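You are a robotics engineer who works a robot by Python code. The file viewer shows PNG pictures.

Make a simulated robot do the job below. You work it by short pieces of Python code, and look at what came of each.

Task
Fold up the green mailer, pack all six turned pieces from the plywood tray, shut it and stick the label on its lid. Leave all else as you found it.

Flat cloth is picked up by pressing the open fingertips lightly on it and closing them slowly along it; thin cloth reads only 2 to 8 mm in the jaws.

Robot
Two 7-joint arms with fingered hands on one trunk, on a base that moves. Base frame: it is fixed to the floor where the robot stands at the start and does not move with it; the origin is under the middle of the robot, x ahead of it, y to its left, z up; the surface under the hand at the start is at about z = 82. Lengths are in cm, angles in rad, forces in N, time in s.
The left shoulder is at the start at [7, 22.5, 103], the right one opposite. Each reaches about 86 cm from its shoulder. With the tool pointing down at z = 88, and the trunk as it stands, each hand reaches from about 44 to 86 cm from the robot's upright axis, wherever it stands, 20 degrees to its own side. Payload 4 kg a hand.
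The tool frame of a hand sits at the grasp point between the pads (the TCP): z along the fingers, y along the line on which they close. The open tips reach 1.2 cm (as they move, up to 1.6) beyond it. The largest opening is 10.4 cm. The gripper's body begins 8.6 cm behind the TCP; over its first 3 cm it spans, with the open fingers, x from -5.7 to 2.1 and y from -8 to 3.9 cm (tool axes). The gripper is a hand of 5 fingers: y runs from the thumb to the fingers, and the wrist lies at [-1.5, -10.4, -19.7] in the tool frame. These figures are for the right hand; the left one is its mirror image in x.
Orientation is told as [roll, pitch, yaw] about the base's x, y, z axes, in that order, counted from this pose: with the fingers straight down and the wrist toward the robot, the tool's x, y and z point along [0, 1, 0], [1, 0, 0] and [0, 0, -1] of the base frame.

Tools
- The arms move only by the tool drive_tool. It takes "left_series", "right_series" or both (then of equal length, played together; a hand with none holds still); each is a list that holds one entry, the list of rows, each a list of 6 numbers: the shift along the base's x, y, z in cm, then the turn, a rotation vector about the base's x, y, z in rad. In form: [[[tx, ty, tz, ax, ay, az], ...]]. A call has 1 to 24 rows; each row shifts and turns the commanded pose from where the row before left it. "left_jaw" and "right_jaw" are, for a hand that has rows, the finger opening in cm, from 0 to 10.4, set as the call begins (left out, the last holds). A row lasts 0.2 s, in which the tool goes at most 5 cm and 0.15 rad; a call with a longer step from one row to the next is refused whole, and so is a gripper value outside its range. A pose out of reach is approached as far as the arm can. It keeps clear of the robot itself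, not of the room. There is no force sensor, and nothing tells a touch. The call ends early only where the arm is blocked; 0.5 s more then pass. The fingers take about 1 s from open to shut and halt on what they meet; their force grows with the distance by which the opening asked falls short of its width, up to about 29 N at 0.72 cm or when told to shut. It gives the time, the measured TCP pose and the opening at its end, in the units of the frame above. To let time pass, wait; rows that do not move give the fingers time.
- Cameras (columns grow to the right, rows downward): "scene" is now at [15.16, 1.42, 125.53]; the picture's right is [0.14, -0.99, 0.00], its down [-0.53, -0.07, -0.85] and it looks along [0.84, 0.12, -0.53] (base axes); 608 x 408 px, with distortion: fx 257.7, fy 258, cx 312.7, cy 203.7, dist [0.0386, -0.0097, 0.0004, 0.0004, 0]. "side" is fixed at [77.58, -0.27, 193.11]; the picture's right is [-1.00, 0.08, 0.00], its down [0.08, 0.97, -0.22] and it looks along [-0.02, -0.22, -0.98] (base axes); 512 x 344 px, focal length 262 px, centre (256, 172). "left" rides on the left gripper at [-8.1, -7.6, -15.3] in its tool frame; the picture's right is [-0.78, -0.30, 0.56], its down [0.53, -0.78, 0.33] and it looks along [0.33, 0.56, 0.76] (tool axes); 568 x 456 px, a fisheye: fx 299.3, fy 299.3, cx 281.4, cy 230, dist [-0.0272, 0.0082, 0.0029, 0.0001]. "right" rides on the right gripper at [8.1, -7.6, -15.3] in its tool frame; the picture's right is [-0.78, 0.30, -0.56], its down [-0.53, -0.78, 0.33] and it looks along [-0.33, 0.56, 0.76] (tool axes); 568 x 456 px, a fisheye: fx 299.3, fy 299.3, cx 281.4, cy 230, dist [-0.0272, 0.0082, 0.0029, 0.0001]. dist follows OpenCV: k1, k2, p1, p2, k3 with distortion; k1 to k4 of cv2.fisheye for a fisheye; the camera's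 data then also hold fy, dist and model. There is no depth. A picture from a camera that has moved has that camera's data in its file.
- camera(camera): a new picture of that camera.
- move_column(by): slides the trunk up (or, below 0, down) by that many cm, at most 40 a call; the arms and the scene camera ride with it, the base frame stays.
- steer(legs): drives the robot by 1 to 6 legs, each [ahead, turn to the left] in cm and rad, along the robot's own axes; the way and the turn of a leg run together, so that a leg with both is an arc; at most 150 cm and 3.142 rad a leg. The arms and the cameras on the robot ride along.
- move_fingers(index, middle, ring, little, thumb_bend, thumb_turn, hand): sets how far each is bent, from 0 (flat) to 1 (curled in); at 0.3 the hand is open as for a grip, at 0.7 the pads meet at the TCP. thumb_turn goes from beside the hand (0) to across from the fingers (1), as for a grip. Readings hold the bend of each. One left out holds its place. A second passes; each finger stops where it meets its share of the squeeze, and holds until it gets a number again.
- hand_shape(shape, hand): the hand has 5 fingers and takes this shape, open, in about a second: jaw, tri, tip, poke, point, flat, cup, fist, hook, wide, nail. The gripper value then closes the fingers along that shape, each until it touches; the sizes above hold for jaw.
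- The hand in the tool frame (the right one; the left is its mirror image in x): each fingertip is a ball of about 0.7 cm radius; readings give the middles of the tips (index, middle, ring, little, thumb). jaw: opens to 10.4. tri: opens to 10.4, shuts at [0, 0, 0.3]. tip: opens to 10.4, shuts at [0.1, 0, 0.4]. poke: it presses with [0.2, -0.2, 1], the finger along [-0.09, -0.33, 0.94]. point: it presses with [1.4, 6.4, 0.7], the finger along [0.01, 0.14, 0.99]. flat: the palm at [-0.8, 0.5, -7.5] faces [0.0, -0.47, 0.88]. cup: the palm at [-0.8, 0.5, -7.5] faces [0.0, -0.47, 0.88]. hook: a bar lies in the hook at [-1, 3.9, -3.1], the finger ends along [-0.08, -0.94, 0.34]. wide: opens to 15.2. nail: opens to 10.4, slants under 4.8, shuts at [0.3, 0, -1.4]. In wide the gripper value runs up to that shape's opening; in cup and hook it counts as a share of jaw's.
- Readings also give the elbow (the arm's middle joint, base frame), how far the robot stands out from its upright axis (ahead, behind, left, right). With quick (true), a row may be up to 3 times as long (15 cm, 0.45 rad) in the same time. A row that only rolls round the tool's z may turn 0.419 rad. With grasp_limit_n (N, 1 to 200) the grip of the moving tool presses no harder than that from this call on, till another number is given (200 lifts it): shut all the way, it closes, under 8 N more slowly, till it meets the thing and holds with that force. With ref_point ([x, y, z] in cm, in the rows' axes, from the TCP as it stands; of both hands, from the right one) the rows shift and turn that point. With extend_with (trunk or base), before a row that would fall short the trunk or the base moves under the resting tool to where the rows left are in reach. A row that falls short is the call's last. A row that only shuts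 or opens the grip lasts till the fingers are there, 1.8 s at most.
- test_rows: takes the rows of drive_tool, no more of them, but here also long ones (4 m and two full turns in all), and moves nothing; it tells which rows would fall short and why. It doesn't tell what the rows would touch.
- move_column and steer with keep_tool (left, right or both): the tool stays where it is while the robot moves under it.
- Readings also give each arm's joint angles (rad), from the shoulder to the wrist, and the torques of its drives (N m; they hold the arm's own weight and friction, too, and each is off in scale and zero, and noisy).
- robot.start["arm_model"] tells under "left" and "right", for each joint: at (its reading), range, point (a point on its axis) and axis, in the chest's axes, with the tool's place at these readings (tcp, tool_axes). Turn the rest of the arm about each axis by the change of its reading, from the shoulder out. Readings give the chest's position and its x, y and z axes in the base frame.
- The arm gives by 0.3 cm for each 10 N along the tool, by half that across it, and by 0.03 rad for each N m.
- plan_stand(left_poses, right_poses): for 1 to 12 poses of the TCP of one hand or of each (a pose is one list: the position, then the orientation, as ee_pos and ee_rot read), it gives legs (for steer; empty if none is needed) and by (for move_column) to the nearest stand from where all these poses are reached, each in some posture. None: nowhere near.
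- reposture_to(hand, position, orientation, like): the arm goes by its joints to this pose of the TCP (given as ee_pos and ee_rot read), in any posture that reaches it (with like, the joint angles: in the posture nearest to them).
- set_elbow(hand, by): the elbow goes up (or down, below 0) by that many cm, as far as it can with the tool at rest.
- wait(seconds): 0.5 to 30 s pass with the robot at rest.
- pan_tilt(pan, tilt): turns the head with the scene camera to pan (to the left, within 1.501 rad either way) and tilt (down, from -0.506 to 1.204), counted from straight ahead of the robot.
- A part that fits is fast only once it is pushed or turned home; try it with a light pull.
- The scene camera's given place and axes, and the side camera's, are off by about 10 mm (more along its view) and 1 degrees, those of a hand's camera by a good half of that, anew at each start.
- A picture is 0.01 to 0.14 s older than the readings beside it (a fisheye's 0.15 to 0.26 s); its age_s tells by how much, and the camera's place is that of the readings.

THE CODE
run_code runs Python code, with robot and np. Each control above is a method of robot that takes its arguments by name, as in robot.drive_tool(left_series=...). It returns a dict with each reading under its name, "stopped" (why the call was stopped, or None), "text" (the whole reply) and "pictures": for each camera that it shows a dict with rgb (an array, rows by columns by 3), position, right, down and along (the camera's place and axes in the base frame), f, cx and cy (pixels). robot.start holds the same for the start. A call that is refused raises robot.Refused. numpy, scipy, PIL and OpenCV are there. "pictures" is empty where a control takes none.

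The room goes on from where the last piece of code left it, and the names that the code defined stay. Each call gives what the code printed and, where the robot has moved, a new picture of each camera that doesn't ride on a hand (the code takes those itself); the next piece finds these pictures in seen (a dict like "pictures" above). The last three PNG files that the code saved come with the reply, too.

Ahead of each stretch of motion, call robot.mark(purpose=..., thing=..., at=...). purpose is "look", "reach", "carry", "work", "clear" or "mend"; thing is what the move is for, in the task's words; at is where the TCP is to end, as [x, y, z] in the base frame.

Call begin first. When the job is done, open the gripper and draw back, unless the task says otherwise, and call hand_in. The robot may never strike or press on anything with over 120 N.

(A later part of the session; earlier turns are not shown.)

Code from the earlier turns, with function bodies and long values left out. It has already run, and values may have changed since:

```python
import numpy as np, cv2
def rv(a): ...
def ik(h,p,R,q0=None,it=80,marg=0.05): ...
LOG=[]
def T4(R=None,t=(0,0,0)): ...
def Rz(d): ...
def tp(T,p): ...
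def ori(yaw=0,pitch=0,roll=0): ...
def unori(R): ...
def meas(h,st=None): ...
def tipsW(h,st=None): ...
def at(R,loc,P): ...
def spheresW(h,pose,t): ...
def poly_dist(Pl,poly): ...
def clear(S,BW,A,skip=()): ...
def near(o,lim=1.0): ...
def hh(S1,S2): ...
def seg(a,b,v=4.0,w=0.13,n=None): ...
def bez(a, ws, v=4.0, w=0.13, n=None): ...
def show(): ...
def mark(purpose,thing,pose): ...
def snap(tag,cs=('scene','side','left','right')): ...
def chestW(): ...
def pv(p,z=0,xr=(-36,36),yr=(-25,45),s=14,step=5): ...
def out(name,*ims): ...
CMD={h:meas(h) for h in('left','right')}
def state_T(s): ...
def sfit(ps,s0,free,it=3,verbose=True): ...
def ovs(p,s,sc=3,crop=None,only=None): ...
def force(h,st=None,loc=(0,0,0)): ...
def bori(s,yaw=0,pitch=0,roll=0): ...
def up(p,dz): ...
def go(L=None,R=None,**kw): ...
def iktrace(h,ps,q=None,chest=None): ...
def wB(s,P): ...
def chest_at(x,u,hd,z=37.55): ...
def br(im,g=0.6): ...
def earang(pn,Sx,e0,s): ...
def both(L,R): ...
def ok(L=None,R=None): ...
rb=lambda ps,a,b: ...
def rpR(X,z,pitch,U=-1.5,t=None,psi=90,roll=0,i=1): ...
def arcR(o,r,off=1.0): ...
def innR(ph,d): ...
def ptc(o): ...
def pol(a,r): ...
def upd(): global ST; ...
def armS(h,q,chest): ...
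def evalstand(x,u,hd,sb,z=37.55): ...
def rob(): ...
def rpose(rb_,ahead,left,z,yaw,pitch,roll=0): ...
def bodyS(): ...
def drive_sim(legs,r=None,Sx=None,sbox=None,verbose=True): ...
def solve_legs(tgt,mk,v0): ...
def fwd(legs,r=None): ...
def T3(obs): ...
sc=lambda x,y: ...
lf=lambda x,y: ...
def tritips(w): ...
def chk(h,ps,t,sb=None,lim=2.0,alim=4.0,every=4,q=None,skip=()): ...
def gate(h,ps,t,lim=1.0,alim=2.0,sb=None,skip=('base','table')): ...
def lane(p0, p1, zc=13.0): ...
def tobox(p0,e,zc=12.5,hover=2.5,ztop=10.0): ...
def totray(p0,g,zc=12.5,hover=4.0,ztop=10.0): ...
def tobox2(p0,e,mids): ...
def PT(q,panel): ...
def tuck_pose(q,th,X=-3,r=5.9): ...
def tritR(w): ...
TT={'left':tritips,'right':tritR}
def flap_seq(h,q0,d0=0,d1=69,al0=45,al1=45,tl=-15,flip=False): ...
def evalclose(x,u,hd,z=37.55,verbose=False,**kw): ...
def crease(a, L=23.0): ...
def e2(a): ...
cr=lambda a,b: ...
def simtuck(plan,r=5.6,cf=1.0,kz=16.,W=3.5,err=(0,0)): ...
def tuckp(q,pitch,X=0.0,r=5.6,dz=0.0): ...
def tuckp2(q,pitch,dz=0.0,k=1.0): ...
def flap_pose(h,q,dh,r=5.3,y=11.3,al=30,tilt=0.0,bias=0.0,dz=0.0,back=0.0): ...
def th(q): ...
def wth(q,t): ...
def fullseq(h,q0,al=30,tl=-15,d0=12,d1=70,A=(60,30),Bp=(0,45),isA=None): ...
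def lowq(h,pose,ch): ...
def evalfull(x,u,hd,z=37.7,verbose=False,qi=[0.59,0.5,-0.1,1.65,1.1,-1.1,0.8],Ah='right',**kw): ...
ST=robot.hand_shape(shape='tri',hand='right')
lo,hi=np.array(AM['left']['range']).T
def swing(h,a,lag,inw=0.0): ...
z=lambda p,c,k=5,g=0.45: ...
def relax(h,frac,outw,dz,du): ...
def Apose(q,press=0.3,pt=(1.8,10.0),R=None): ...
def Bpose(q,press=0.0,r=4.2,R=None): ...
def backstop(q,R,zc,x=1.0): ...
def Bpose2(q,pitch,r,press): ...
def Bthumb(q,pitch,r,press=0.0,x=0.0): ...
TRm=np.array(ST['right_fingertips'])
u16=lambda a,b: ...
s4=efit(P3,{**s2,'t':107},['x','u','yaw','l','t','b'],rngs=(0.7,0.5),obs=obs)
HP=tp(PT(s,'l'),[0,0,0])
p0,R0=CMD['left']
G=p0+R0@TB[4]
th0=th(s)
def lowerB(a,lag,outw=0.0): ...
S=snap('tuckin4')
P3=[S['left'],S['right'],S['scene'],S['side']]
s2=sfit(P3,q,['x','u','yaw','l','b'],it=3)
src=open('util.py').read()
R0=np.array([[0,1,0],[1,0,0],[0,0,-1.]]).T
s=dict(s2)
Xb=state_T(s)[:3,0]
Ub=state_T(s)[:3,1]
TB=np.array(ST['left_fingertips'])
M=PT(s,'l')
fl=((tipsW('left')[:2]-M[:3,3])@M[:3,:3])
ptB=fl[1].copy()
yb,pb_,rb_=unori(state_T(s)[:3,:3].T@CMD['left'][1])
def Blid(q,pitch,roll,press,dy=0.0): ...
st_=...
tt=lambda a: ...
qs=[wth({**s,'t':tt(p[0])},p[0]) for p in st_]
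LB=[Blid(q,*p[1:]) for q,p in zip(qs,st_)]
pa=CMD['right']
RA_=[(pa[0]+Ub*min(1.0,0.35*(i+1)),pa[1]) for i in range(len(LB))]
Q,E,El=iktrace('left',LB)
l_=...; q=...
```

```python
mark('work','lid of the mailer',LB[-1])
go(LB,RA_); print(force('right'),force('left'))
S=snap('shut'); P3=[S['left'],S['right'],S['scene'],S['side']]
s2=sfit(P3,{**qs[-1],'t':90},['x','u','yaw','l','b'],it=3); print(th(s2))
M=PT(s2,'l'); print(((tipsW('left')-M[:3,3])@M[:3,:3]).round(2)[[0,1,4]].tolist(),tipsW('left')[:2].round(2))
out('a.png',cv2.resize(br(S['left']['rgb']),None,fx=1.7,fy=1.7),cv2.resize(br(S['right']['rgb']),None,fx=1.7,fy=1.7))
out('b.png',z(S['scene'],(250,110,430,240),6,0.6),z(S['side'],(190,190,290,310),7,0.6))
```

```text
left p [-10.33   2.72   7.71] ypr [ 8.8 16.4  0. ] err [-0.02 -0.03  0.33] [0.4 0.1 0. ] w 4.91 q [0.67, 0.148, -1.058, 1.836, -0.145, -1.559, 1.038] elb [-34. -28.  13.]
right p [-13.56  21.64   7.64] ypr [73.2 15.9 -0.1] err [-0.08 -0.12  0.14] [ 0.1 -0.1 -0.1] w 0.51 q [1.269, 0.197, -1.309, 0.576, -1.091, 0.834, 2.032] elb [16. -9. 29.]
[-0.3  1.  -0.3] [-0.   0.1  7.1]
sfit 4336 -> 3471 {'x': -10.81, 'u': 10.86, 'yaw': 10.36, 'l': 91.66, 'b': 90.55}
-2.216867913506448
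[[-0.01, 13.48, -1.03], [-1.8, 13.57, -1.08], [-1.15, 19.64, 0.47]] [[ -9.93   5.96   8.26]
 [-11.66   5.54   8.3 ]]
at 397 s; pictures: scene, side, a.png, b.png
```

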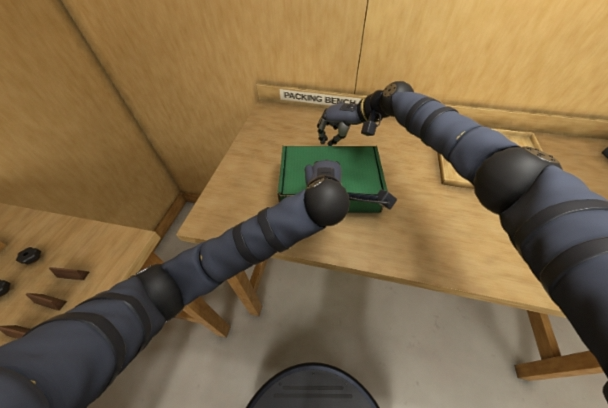

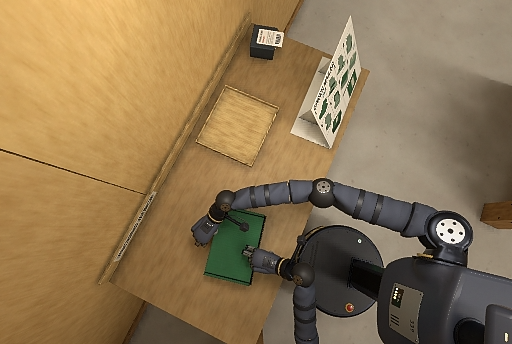

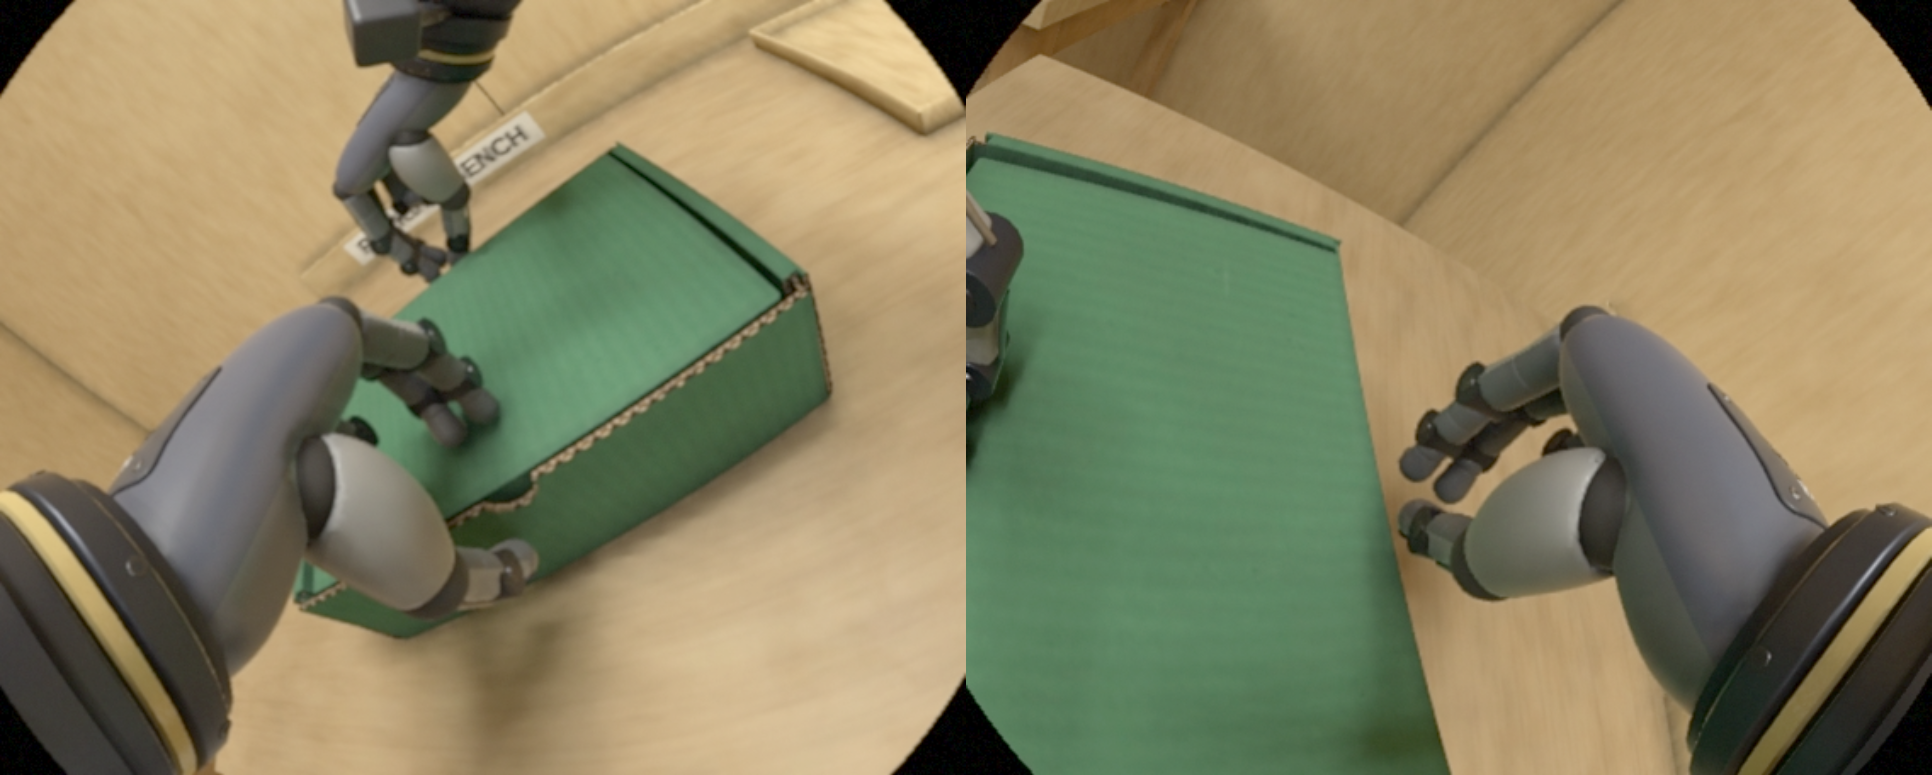

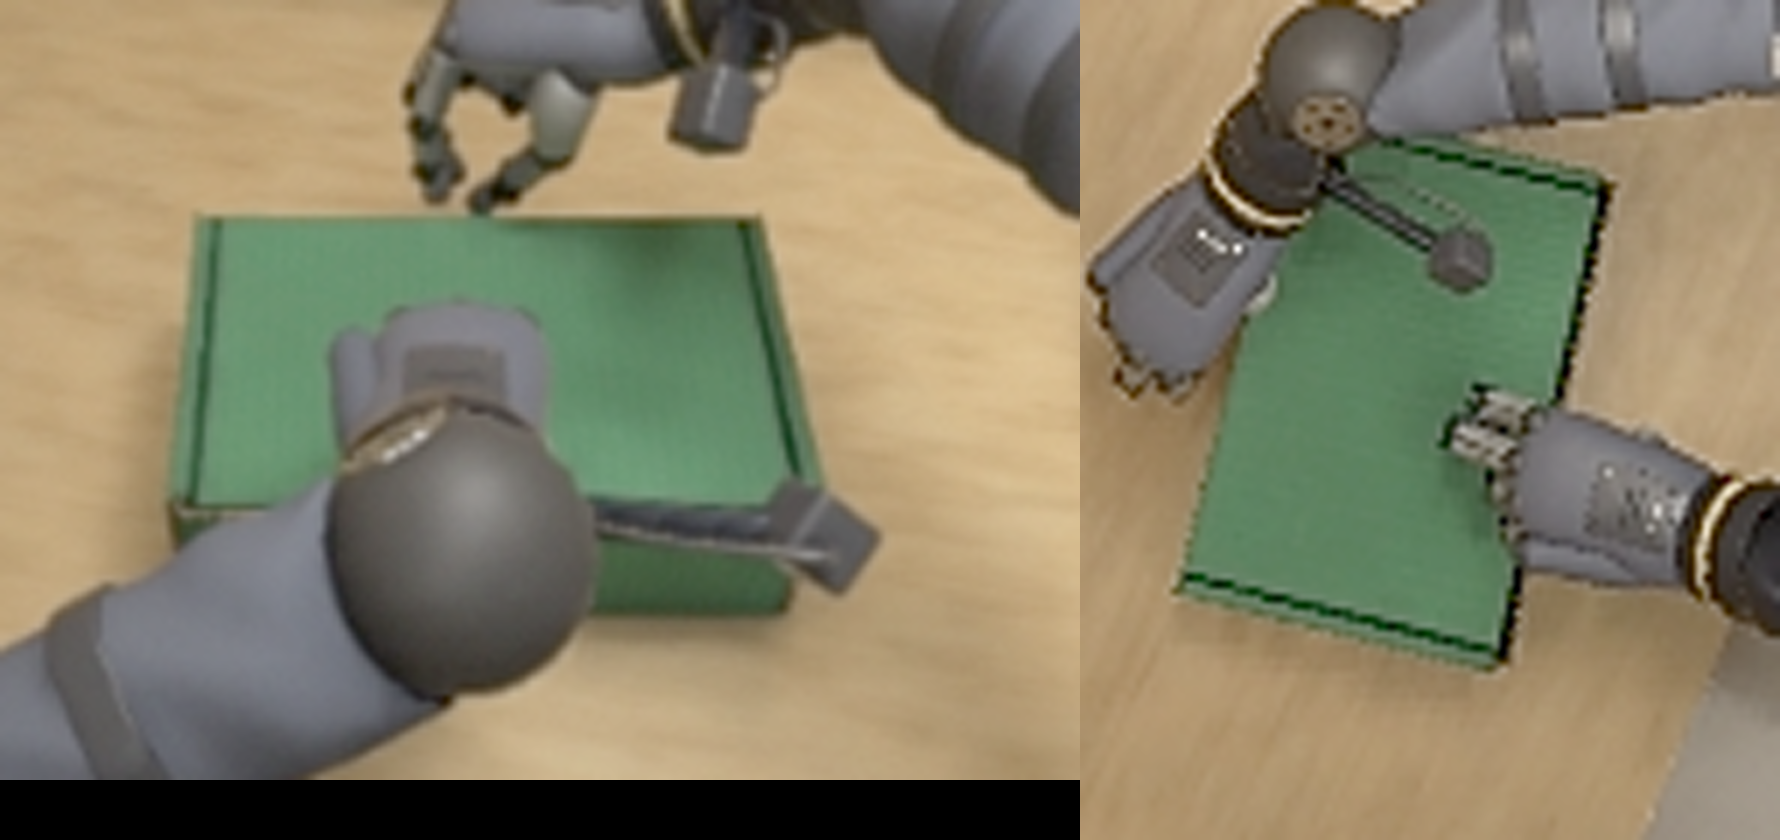

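```python
s=dict(s2,t=90,dL=89,dR=89)
def getp(tag,c): return [p for p in LOG if p.get('tag')==tag and p['name']==c][-1]
LBP=dict(sc=getp('tuckhover','scene'),r=getp('tuckhover','right'),sd=getp('shut','side'),r2=getp('flap90','right'))
def zg(p,c,k,g=0.8):
    im=cv2.resize(br(p['rgb'][c[1]:c[3],c[0]:c[2]],g),None,fx=k,fy=k,interpolation=cv2.INTER_CUBIC); return im
out('a.png',zg(LBP['sc'],(408,118,492,182),11),zg(LBP['r'],(175,375,275,456),9))
out('b.png',zg(LBP['sd'],(243,16,295,66),16),zg(LBP['r2'],(410,28,485,88),13))
print([ (p['tag'],p['name']) for p in LOG if p.get('tag')=='stand2'])
```

```text
[('stand2', 'scene'), ('stand2', 'side'), ('stand2', 'left'), ('stand2', 'right')]
at 397 s; pictures: a.png, b.png
```

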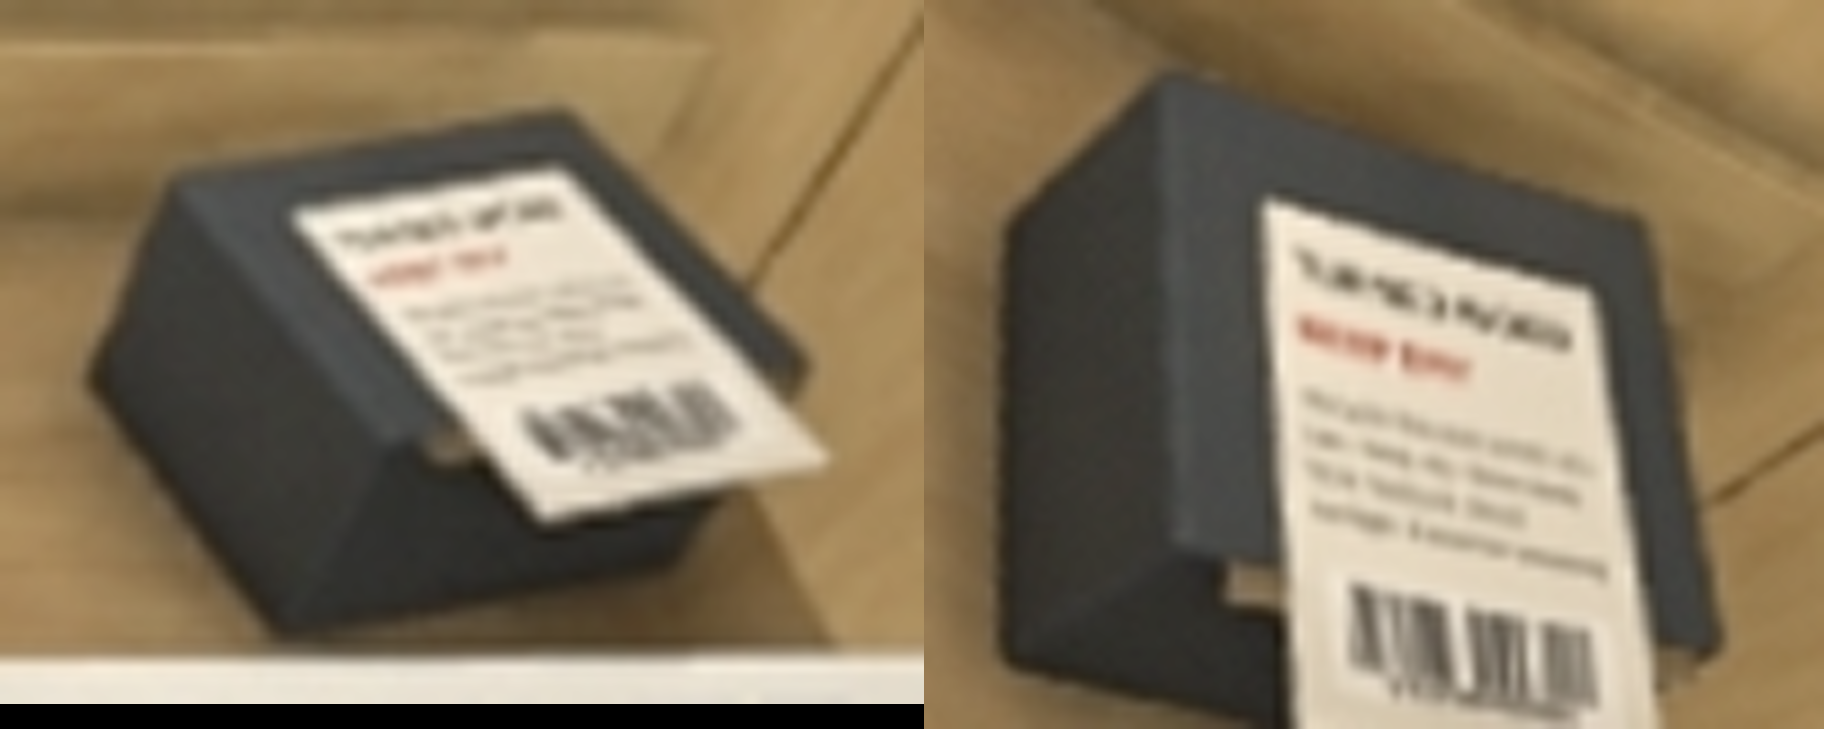

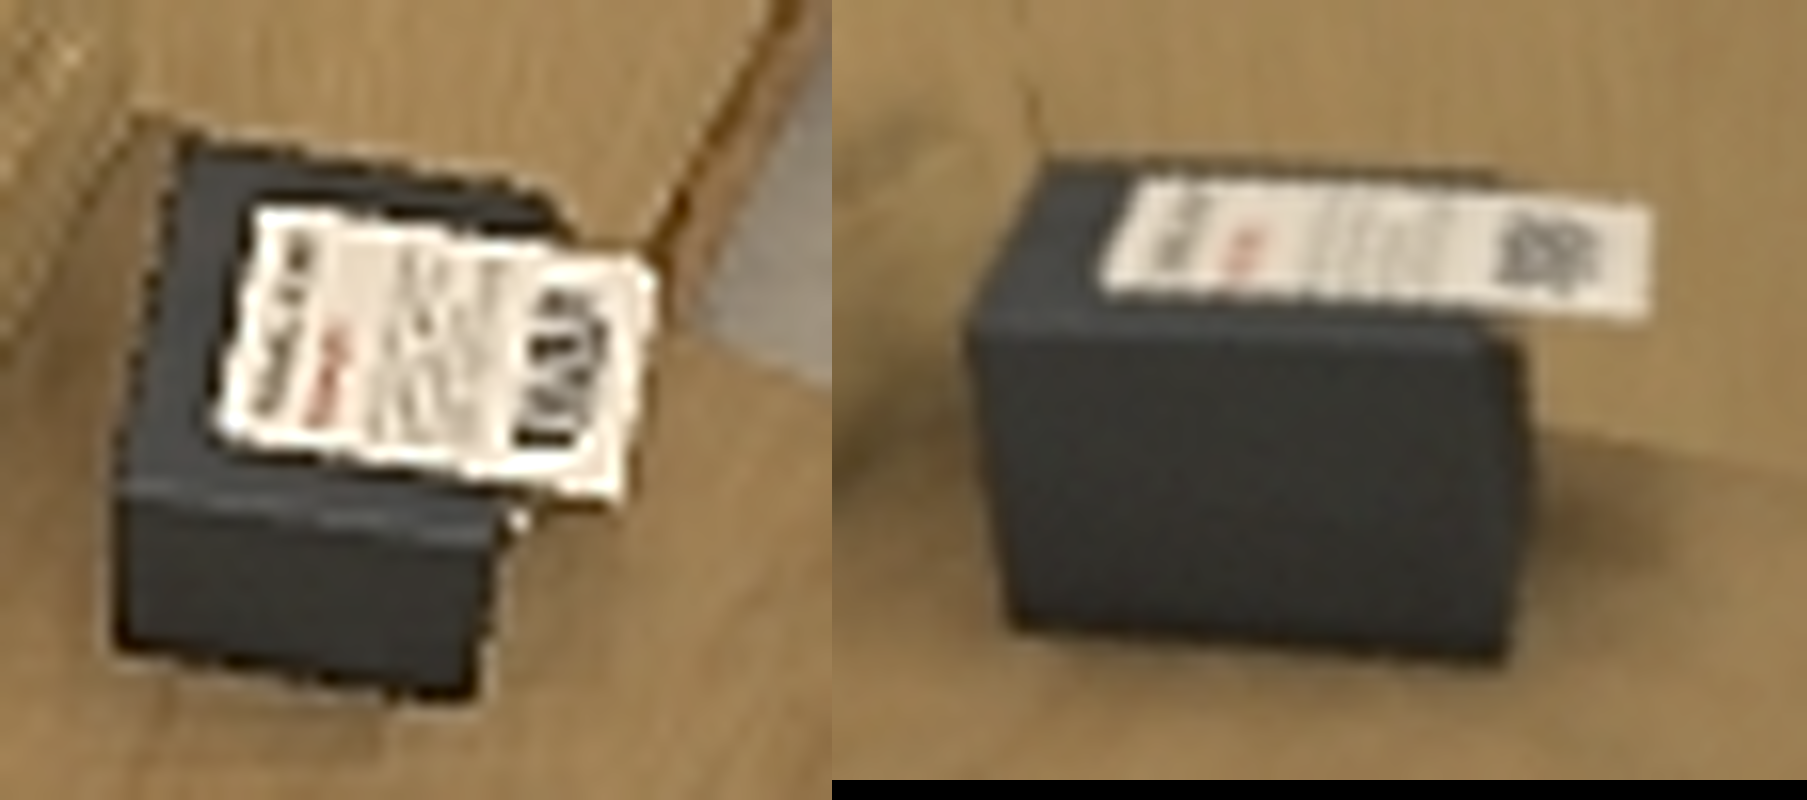

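```python
def U(k,x,y):
    c,kk,ox={'sc':((408,118),11,0),'r':((175,375),9,924),'sd':((243,16),16,0),'r2':((410,28),13,832)}[k]
    return (LBP[k],c[0]+(x-ox+.5)/kk-.5,c[1]+(y+.5)/kk-.5)
pts=dict(BL=[U('sc',290,208),U('r',1262,197),U('sd',212,435),U('r2',1098,288)],BR=[U('sc',565,165),U('r',1593,290),U('sd',255,205),U('r2',1140,175)],
 FL=[U('sc',541,523),U('sd',620,500),U('r2',1647,318)],FR=[U('sc',833,460),U('sd',662,260),U('r2',1653,205)],
 dBL=[U('sc',175,175),U('r',1165,68),U('sd',118,488),U('r2',965,318)],dBR=[U('sc',565,105),U('r',1645,220),U('sd',178,142),U('r2',1050,158)],
 dFL=[U('sc',385,447),U('r',1177,548),U('sd',495,545),U('r2',1485,345)],dFR=[U('sc',812,370),U('r',1722,640),U('sd',548,198)],
 gFL=[U('sc',285,635),U('sd',475,705),U('r2',1505,665)],gBL=[U('sc',85,378),U('sd',112,652),U('r2',1010,630)])
LP={}
for k,v in pts.items(): LP[k],r=T3(v); print(k,LP[k],r)
print('w',np.linalg.norm(LP['BL']-LP['BR']),np.linalg.norm(LP['FL']-LP['FR']),'l',np.linalg.norm(LP['BL']-LP['FL']),np.linalg.norm(LP['BR']-LP['FR']))
# card pictures
pc=getp('tuckhover','scene'); out('a.png',zg(pc,(440,240,600,330),9,0.9))
```

```text
BL [71.77 38.51  7.65] [0.15 0.11 0.14 0.08]
BR [79.25 40.36  7.7 ] [0.17 0.08 0.3  0.11]
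FL [74.49 27.29  7.58] [0.12 0.11 0.1 ]
FR [81.93 29.15  7.73] [0.03 0.07 0.06]
dBL [69.28 40.36  7.49] [0.07 0.05 0.14 0.09]
dBR [80.39 43.17  7.52] [0.07 0.14 0.34 0.17]
dFL [71.82 29.99  7.43] [0.07 0.06 0.05 0.06]
dFR [83.28 33.2   7.01] [0.12 0.16 0.16]
gFL [71.87 30.13  0.46] [0.2  0.15 0.06]
gBL [69.25 40.54  0.32] [0.11 0.18 0.08]
w 7.7055434590948915 7.670443272719001 l 11.545202466825776 11.52594464675239
at 397 s; pictures: a.png
```

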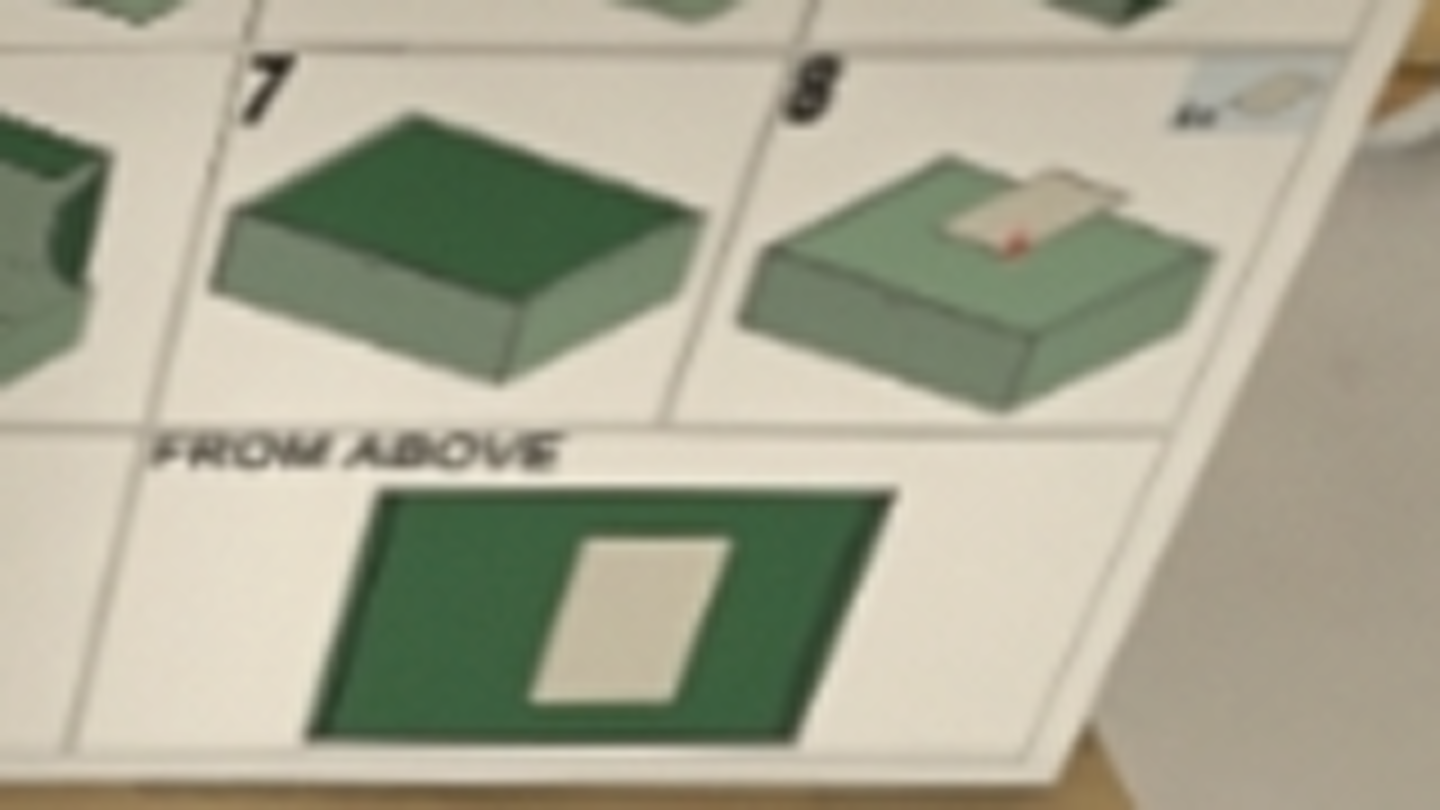

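```python
pl=CMD['left']; pr=CMD['right']
mark('work','lid of the mailer',up(pl,-0.4))
go([up(pl,-0.4)],None,quiet=True); print(force('left'),meas('left')[0].round(2))
mark('clear','lid of the mailer',up(pl,5))
go([up(pl,d) for d in(0.2,0.6,1.2,2.5,5)],[(pr[0]+Ub*0.3*min(d,2)+[0,0,d],pr[1]) for d in(0.3,1,2,3.5,5.5)])
S=snap('released'); P3=[S['left'],S['right'],S['scene'],S['side']]
s2=sfit(P3,s,['x','u','yaw','l','b'],it=3); print(th(s2))
out('a.png',cv2.resize(br(S['left']['rgb']),None,fx=1.7,fy=1.7),cv2.resize(br(S['right']['rgb']),None,fx=1.7,fy=1.7))
```

```text
[-1.  -1.9 12.6] [-10.25   2.74   7.73]
left p [-10.28   2.78  12.36] ypr [ 8.8 16.   0.1] err [ 0.03  0.03 -0.02] [-0.   0.1 -0. ] w 4.94 q [0.74, 0.122, -1.009, 1.888, -0.08, -1.669, 0.986] elb [-34. -26.  14.]
right p [-13.55  22.28  13.13] ypr [73.2 15.9 -0.1] err [ 0.05 -0.08  0.13] [ 0.1 -0.1 -0.1] w 0.51 q [1.356, 0.23, -1.33, 0.639, -1.107, 0.874, 2.138] elb [17. -8. 31.]
sfit 3037 -> 3004 {'x': -10.83, 'u': 10.83, 'yaw': 10.56, 'l': 92.28, 'b': 90.26}
-2.536620251588033
at 400 s; pictures: scene, side, a.png
```

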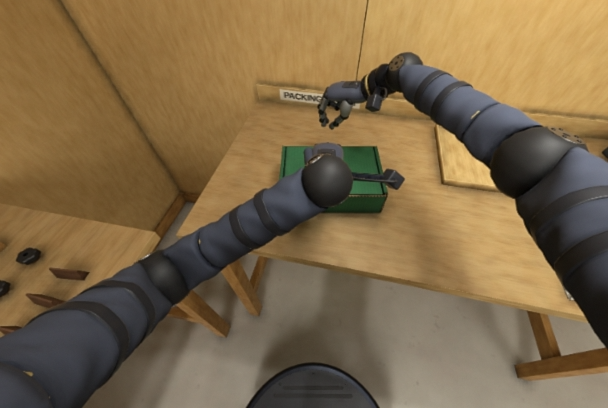

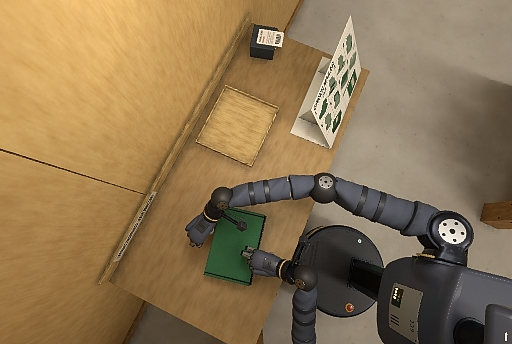

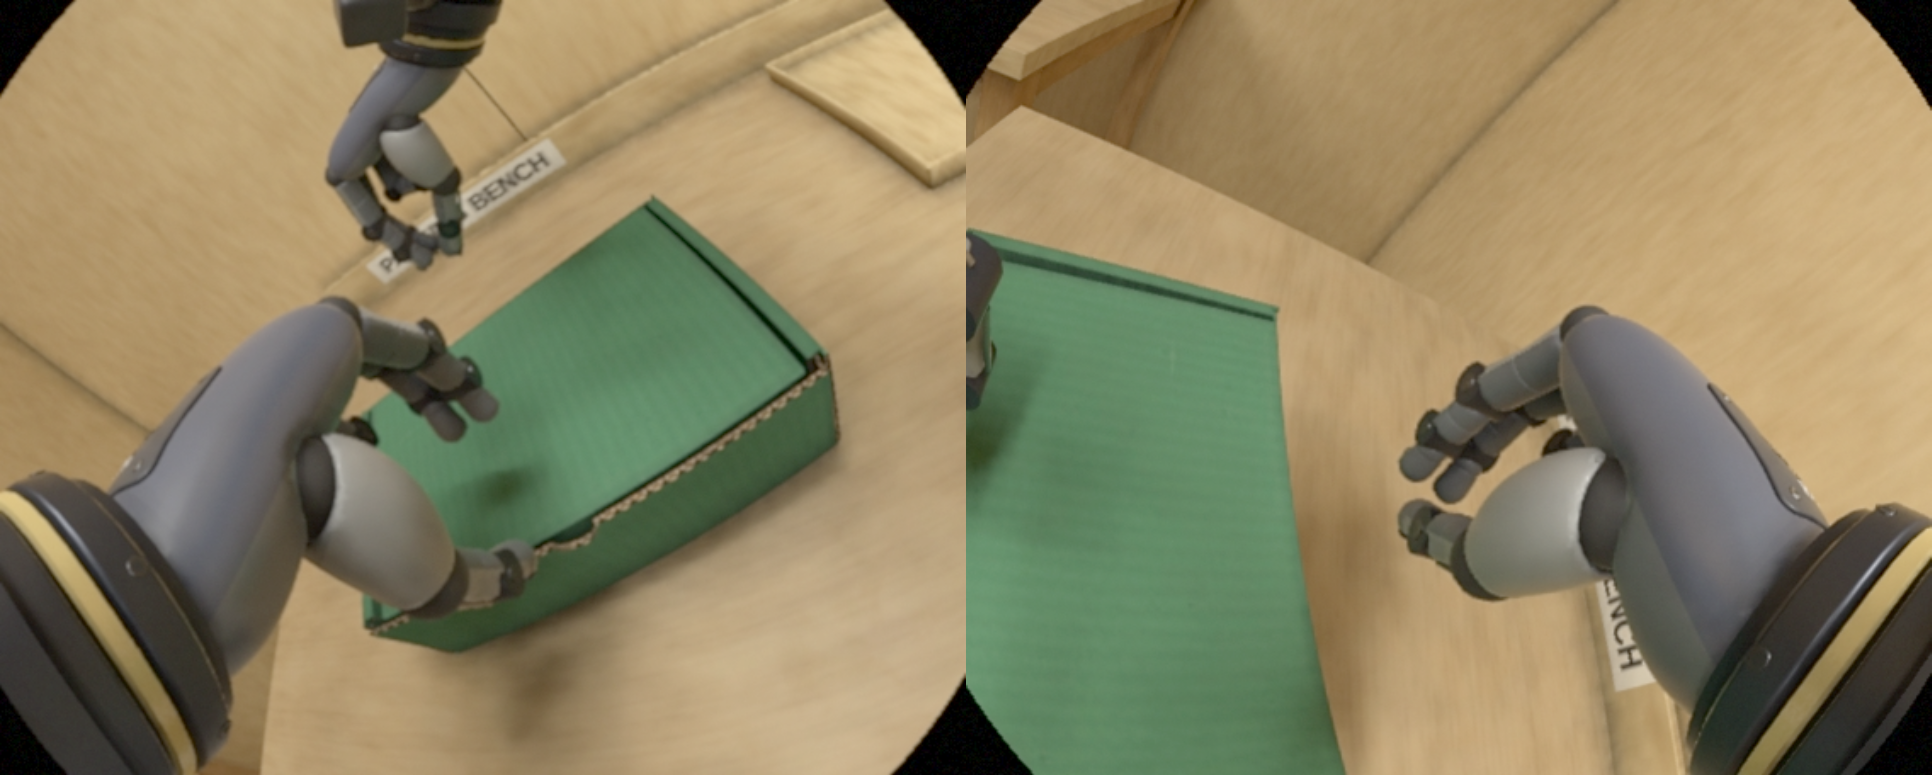

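```python
s=dict(s2)
sd=S['side']; sc=getp('tuckhover','scene')
out('a.png',pv(sd,-0.3,(35,120),(-40,60),9,10),pv(sc,-0.3,(35,120),(-40,60),9,10))
out('b.png',zg(sd,(230,0,400,160),6,0.8),zg(getp('flap90','right'),(400,0,568,200),5,0.7))
print(sorted(set(p.get('tag') for p in LOG if p['name']=='scene'))[:200])
```

```text
['Ahover', 'Bhover', 'T0', 'bowl2', 'c2start', 'c3', 'carry', 'closestand', 'dip4', 'disc2', 'dr2', 'e150', 'e150b', 'e150c', 'e150d', 'e150e', 'e150f', 'e80', 'ebR0', 'ebR1', 'ebR2', 'efR', 'flap45', 'flap90', 'flapopen', 'flappre', 'free', 'hold2', 'hook', 'knob2', 'lr2', 'onb', 'ph107', 'ph66', 'pre_release', 'pull', 'rR0', 'rR1', 'rR10', 'rR11', 'rR12', 'rR13', 'rR2', 'rR3', 'rR4', 'rR5', 'rR6', 'rR7', 'rR8', 'rR9', 'released', 'rg', 's0', 's1', 's10', 's11', 's12', 's13', 's14', 's15', 's16', 's17', 's18', 's19', 's2', 's20', 's21', 's21b', 's22', 's23', 's24', 's25', 's26', 's27', 's28', 's3', 's4', 's6', 's7', 's8', 's9', 'shut', 'sq1', 'sq10', 'sq11', 'sq12', 'sq13', 'sq2', 'sq3', 'sq4', 'sq5', 'sq6', 'sq7', 'sq8', 'sq9', 'stand2', 'swing49', 'swing60', 'swing66', 't2', 't3', 'top', 'tr0', 'tr1', 'tuck90', 'tuckdone', 'tuckfree', 'tuckhalf', 'tuckhover', 'tuckin', 'tuckin2', 'tuckin3', 'tuckin4', 'tuckpinch', 'under', 'up', 'wide', 'x']
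at 400 s; pictures: a.png, b.png
```

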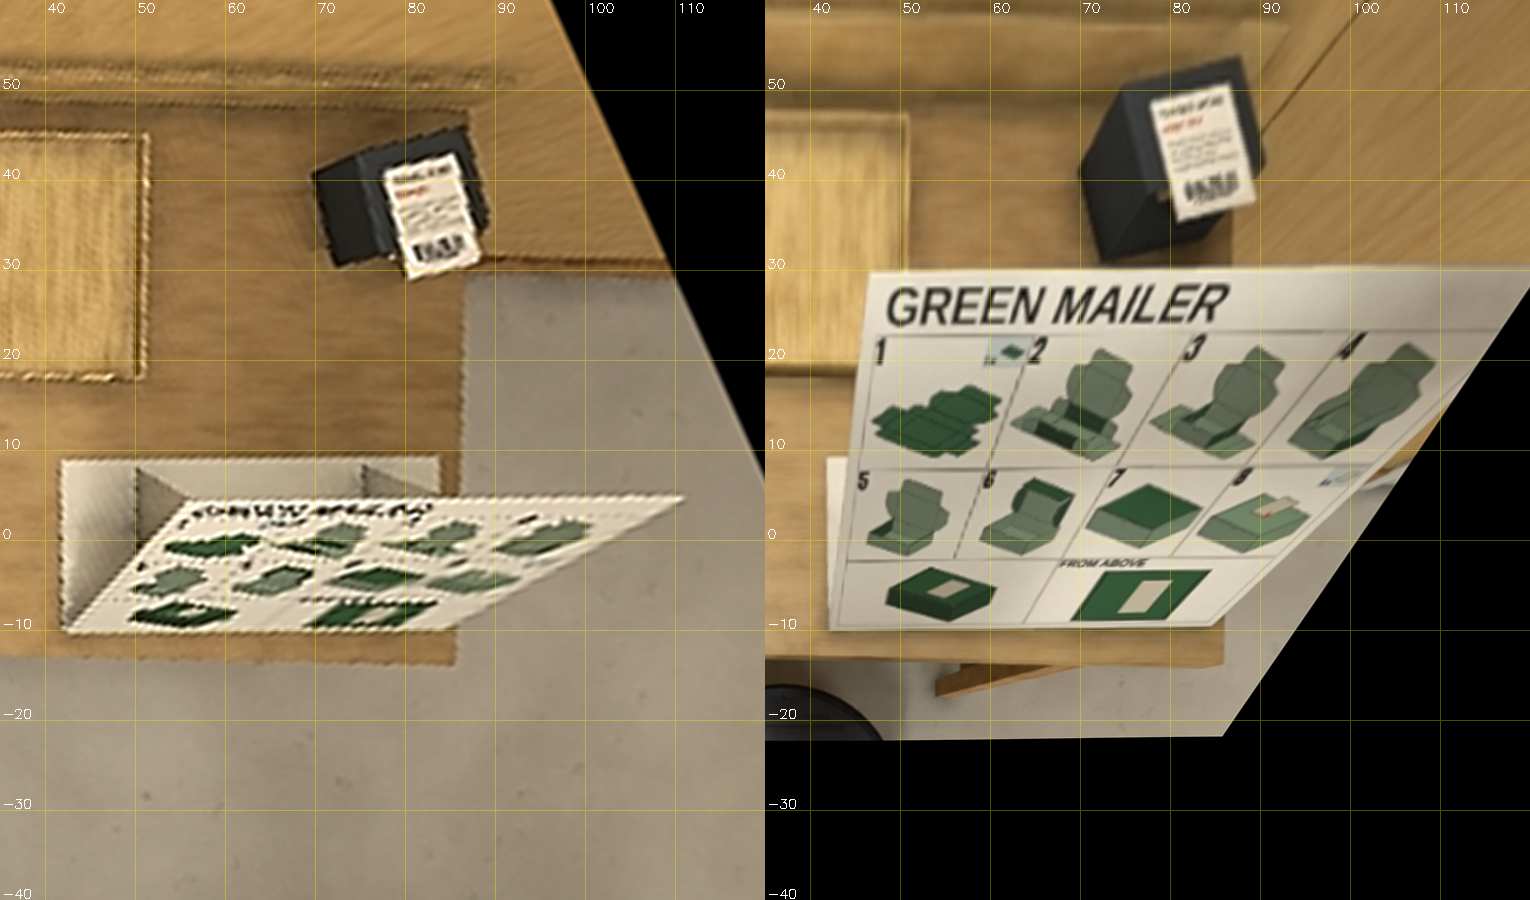

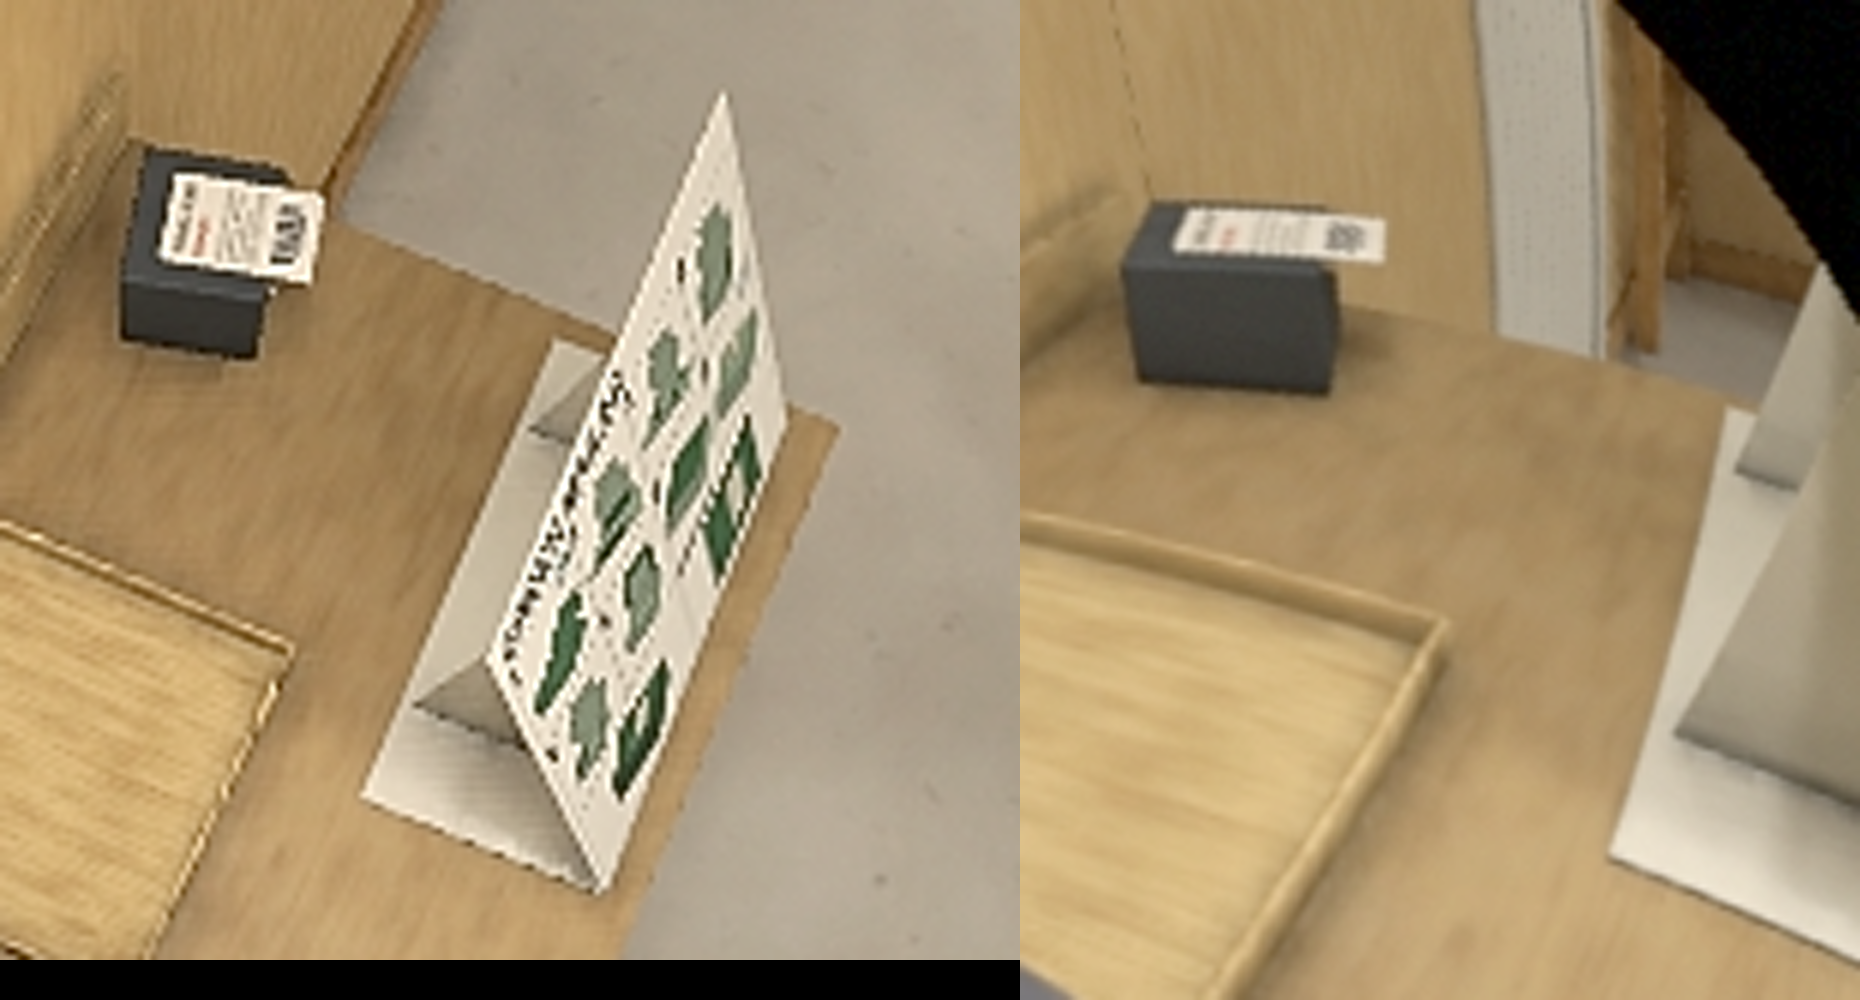

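```python
LF=T4(Rz(13.5),(78.21,28.22,7.65))
def boxd(P,T,lo_,hi_):
    L=(P-T[:3,3])@T[:3,:3]; d=np.maximum(np.maximum(np.array(lo_)-L,L-np.array(hi_)),0); return np.linalg.norm(d,axis=1)
def clear2(S):
    P=S[:,:3]; r={}
    dd=dict(table=boxd(P,T4(Rz(-1.1),(0,-11.9,0)),(-45,0,-4),(86,62,-0.3)),disp=boxd(P,LF,(-5.9,2.9,-8),(5.9,14.3,-0.1)),wall=49-P[:,1],tray=boxd(P,np.eye(4),(20,17,-1),(52,46,2)),
            box=boxd(P,state_T(s),(-13.3,-9.1,-1),(13.3,9.1,8.1)))
    tri_=poly_dist(np.c_[P[:,1],P[:,2],np.full(len(P),-0.15)],[(-10.3,-0.3),(9.3,-0.3),(6.2,28.8)])+0.15; dx=np.maximum(np.maximum(41.5-P[:,0],P[:,0]-85.2),0); dd['card']=np.hypot(np.maximum(tri_,0),dx)
    for k,v in dd.items(): v=v-S[:,3]; i=v.argmin(); r[k]=(float(v[i]),int(S[i,4]))
    return r
GLr=np.array([0,-0.3,0.25])
def labpose(psi=40,pitch=82,g=(1.7,1.45),back=0.0,dz=0.0):
    R=LF[:3,:3]@ori(psi,pitch); hd=LF[:3,:3]@Rz(psi)@[0,1,0]; return (tp(LF,[*g,dz])-R@GLr-hd*back,R)
def evallab(x,u,hd,z=37.8,psi=40,pitch=82,verbose=False):
    ch=chest_at(x,u-0.2,hd,z); T0=rpose((x,u,hd),58,-26,z+1,15,50)
    q0_=iktrace('right',seg(CMD['right'],rpose(rob(),58,-26,38.8,15,50)))[0][-1]
    pre=labpose(psi,pitch,back=7); ps=bez(T0,[(pre[0]+[8,-4,26],pre[1]),pre],v=3)+seg(pre,labpose(psi,pitch),v=2)
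    Q,E,El=iktrace('right',ps,q0_,ch); w={}
    for p,qq in zip(ps,Q):
        for k,v in clear2(np.vstack([spheresW('right',p,TT['right'](3)),armS('right',qq,ch)])).items():
            if v[0]<7 and(k not in w or v[0]<w[k][0]): w[k]=(round(v[0],1),v[1])
    print((x,u,hd,z,psi,pitch),'e',E.max().round(1),'mg',np.minimum(Q-lo,hi-Q).min().round(2),Q[-1].round(2),El[-1].round(0),w,'foot',round(np.hypot(x-82,u+10)-27,1))
for st_ in[(75,-42,0),(80,-42,0),(90,-42,10),(100,-36,15),(80,-42,10,30),(70,-42,-10),(75,-42,-15),(105,-32,25)]:
    evallab(*st_); evallab(*st_,psi=32,pitch=76)
```

```text
(75, -42, 0, 37.8, 40, 82) e 16.1 mg 0.01 [ 1.34  0.49 -2.29  1.01 -1.48 -1.26  2.99] [112.  -6.  30.] {'table': (0.5, 22), 'disp': (0.9, 4), 'card': (2.3, 22)} foot 5.8
(75, -42, 0, 37.8, 32, 76) e 10.1 mg 0.01 [ 1.28  0.45 -2.2   1.02 -1.43 -1.13  2.99] [111.  -6.  28.] {'card': (-0.0, 22), 'table': (1.5, 22), 'disp': (1.1, 4)} foot 5.8
(80, -42, 0, 37.8, 40, 82) e 14.7 mg 0.01 [ 1.29  0.38 -2.23  0.94 -1.47 -1.22  2.99] [113.  -6.  28.] {'table': (0.5, 22), 'disp': (0.9, 4), 'card': (2.3, 22)} foot 5.1
(80, -42, 0, 37.8, 32, 76) e 8.3 mg 0.01 [ 1.24  0.33 -2.16  0.95 -1.41 -1.1   2.99] [112.  -6.  26.] {'card': (-0.0, 22), 'table': (1.5, 22), 'disp': (1.1, 4)} foot 5.1
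(90, -42, 10, 37.8, 40, 82) e 8.9 mg 0.01 [ 1.21  0.34 -2.17  0.9  -1.4  -1.22  2.99] [115.  -1.  25.] {'disp': (0.9, 4), 'table': (0.5, 22), 'card': (2.3, 22)} foot 6.0
(90, -42, 10, 37.8, 32, 76) e 3.2 mg 0.01 [ 1.03  0.34 -1.75  0.89 -1.68 -0.97  2.99] [115.  -3.  21.] {'card': (-0.0, 22), 'table': (1.5, 22), 'disp': (1.1, 4)} foot 6.0
(100, -36, 15, 37.8, 40, 82) e 2.2 mg 0.01 [ 0.99  0.24 -1.8   0.86 -1.69 -1.13  2.99] [119.   4.  20.] {'table': (0.5, 22), 'disp': (0.9, 4), 'card': (2.3, 22)} foot 4.6
(100, -36, 15, 37.8, 32, 76) e 0.0 mg 0.15 [ 1.18  0.18 -2.18  1.01 -1.17 -1.23  2.82] [116.   6.  24.] {'card': (-0.0, 22), 'table': (1.5, 22), 'disp': (1.1, 4)} foot 4.6
(80, -42, 10, 30, 40, 82) e 9.4 mg 0.01 [ 1.43  0.66 -2.24  1.25 -1.46 -1.22  2.99] [115.  -2.  25.] {'disp': (0.9, 4), 'table': (0.5, 22), 'card': (2.3, 22)} foot 5.1
(80, -42, 10, 30, 32, 76) e 2.8 mg 0.01 [ 1.17  0.69 -1.77  1.27 -1.65 -0.91  2.99] [116.  -4.  19.] {'card': (-0.0, 22), 'table': (1.5, 22), 'disp': (1.1, 4)} foot 5.1
(70, -42, -10, 37.8, 40, 82) e 19.1 mg 0.01 [ 1.37  0.38 -2.28  0.96 -1.5  -1.21  2.99] [109. -11.  30.] {'table': (0.5, 22), 'disp': (0.9, 4), 'card': (2.3, 22)} foot 7.2
(70, -42, -10, 37.8, 32, 76) e 15.6 mg 0.01 [ 1.33  0.37 -2.23  0.96 -1.44 -1.08  2.99] [109. -11.  29.] {'card': (-0.0, 22), 'table': (1.5, 22), 'disp': (1.1, 4)} foot 7.2
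(75, -42, -15, 37.8, 40, 82) e 19.5 mg 0.01 [ 1.21  0.25 -1.93  0.86 -1.75 -1.    2.99] [112. -14.  26.] {'table': (0.5, 22), 'disp': (0.9, 4), 'card': (2.3, 22)} foot 5.8
(75, -42, -15, 37.8, 32, 76) e 15.0 mg 0.01 [ 1.27  0.15 -2.19  0.84 -1.42 -1.01  2.99] [110. -12.  27.] {'card': (-0.0, 22), 'table': (1.5, 22), 'disp': (1.1, 4)} foot 5.8
(105, -32, 25, 37.8, 40, 82) e 0.0 mg 0.17 [ 1.14  0.29 -2.19  1.08 -1.25 -1.4   2.83] [118.  13.  23.] {'table': (0.5, 22), 'disp': (0.9, 4), 'card': (2.3, 22)} foot 4.8
(105, -32, 25, 37.8, 32, 76) e 0.0 mg 0.14 [ 1.21  0.29 -2.24  1.24 -1.01 -1.41  2.63] [117.  14.  25.] {'card': (-0.0, 22), 'table': (1.5, 22), 'disp': (1.1, 4)} foot 4.8
at 400 s; pictures: none, as the robot has not moved
```

```python
def fam(h,pose,ch,n=40,seed=0):
    o,C=ch; rg=np.random.default_rng(seed); out_=[]
    for k in range(n):
        qi=np.array([rg.uniform(0,1.6),rg.uniform(0.1,1.2),rg.uniform(-1.8,0.3),rg.uniform(0.8,2),rg.uniform(-2.5,2.5),rg.uniform(-1.5,1.5),rg.uniform(-2.5,2.5)])
        q,e1,e2_,pts=ik(h,C.T@(pose[0]-o),C.T@pose[1],qi,marg=0.01)
        if e1<0.1 and e2_<0.01: out_.append((np.minimum(q-lo,hi-q).min(),q,pts[3]@C.T+o))
    return sorted(out_,key=lambda x:-x[0])
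for psi,pt in((45,78),(50,80),(55,82),(60,84),(50,74)):
    print(psi,pt,near(clear2(spheresW('right',labpose(psi,pt),TT['right'](3))),6))
for st_ in[(103,-34,25),(108,-28,35),(115,-20,50)]:
    ch=chest_at(*st_,37.8); print(st_)
    for m,q,el in fam('right',labpose(52,80),ch)[:30:5]: print('  ',round(m,2),q.round(2),el.round(0),near(clear2(armS('right',q,ch)),8))
```

```text
45 78 {'disp': (1.0, 4), 'table': (2.7, 22), 'card': (4.2, 22)}
50 80 {'disp': (0.9, 4), 'table': (3.3, 22), 'card': (5.8, 22)}
55 82 {'disp': (0.9, 4), 'table': (3.7, 14)}
60 84 {'disp': (0.8, 4), 'table': (3.5, 14)}
50 74 {'disp': (1.1, 4), 'table': (4.4, 14)}
(103, -34, 25)
   0.84 [ 0.91  0.44 -1.62  0.96  1.16  1.06  0.06] [121.   9.  19.] {}
   0.73 [ 0.59  0.33 -0.85  0.96  0.35  0.83  0.36] [121.   3.  12.] {}
   0.56 [ 0.46  0.15 -0.38  0.96 -0.3   0.83  0.67] [117.  -2.   9.] {}
   0.38 [ 0.43  0.03 -0.12  0.96  2.49 -0.89 -2.31] [114.  -4.   9.] {}
   0.33 [ 0.43 -0.07  0.07  0.96 -0.9   0.96  0.92] [112.  -5.   9.] {}
   0.24 [ 0.44 -0.16  0.26  0.96  2.02 -1.05 -2.15] [109.  -6.   9.] {}
(108, -28, 35)
   1.01 [ 0.73  0.61 -1.42  1.28  1.23  1.   -0.26] [126.  16.  17.] {}
   0.75 [ 0.96  0.6  -1.81  1.28  1.51  1.19 -0.3 ] [123.  19.  21.] {}
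   0.53 [ 0.21  0.13 -0.2   1.28 -0.39  0.68  0.63] [121.   0.   6.] {}
   0.36 [ 0.2  -0.04  0.04  1.28 -0.79  0.78  0.85] [117.  -3.   6.] {}
   0.25 [ 0.21 -0.15  0.2   1.28 -1.01  0.88  0.96] [114.  -5.   6.] {}
   0.15 [ 0.24 -0.25  0.35  1.28  1.96 -0.97 -2.12] [111.  -6.   7.] {}
(115, -20, 50)
   0.97 [ 0.28  0.62 -0.89  1.54  1.14  0.87 -0.54] [129.  21.  12.] {}
   0.71 [ 0.03  0.3  -0.34  1.54  0.38  0.57 -0.09] [128.  11.   6.] {}
   0.49 [ 0.58  0.73 -1.36  1.54 -1.69 -1.13  2.51] [126.  27.  16.] {}
   0.33 [ 0.19  0.55 -0.73  1.54 -2.16 -0.77  2.67] [129.  19.  10.] {}
   0.2 [ 0.   -0.2   0.23  1.54 -0.88  0.72  0.79] [119.  -2.   5.] {}
   0.12 [ 0.02 -0.28  0.32  1.54 -1.02  0.79  0.86] [117.  -3.   6.] {}
at 400 s; pictures: none, as the robot has not moved
```

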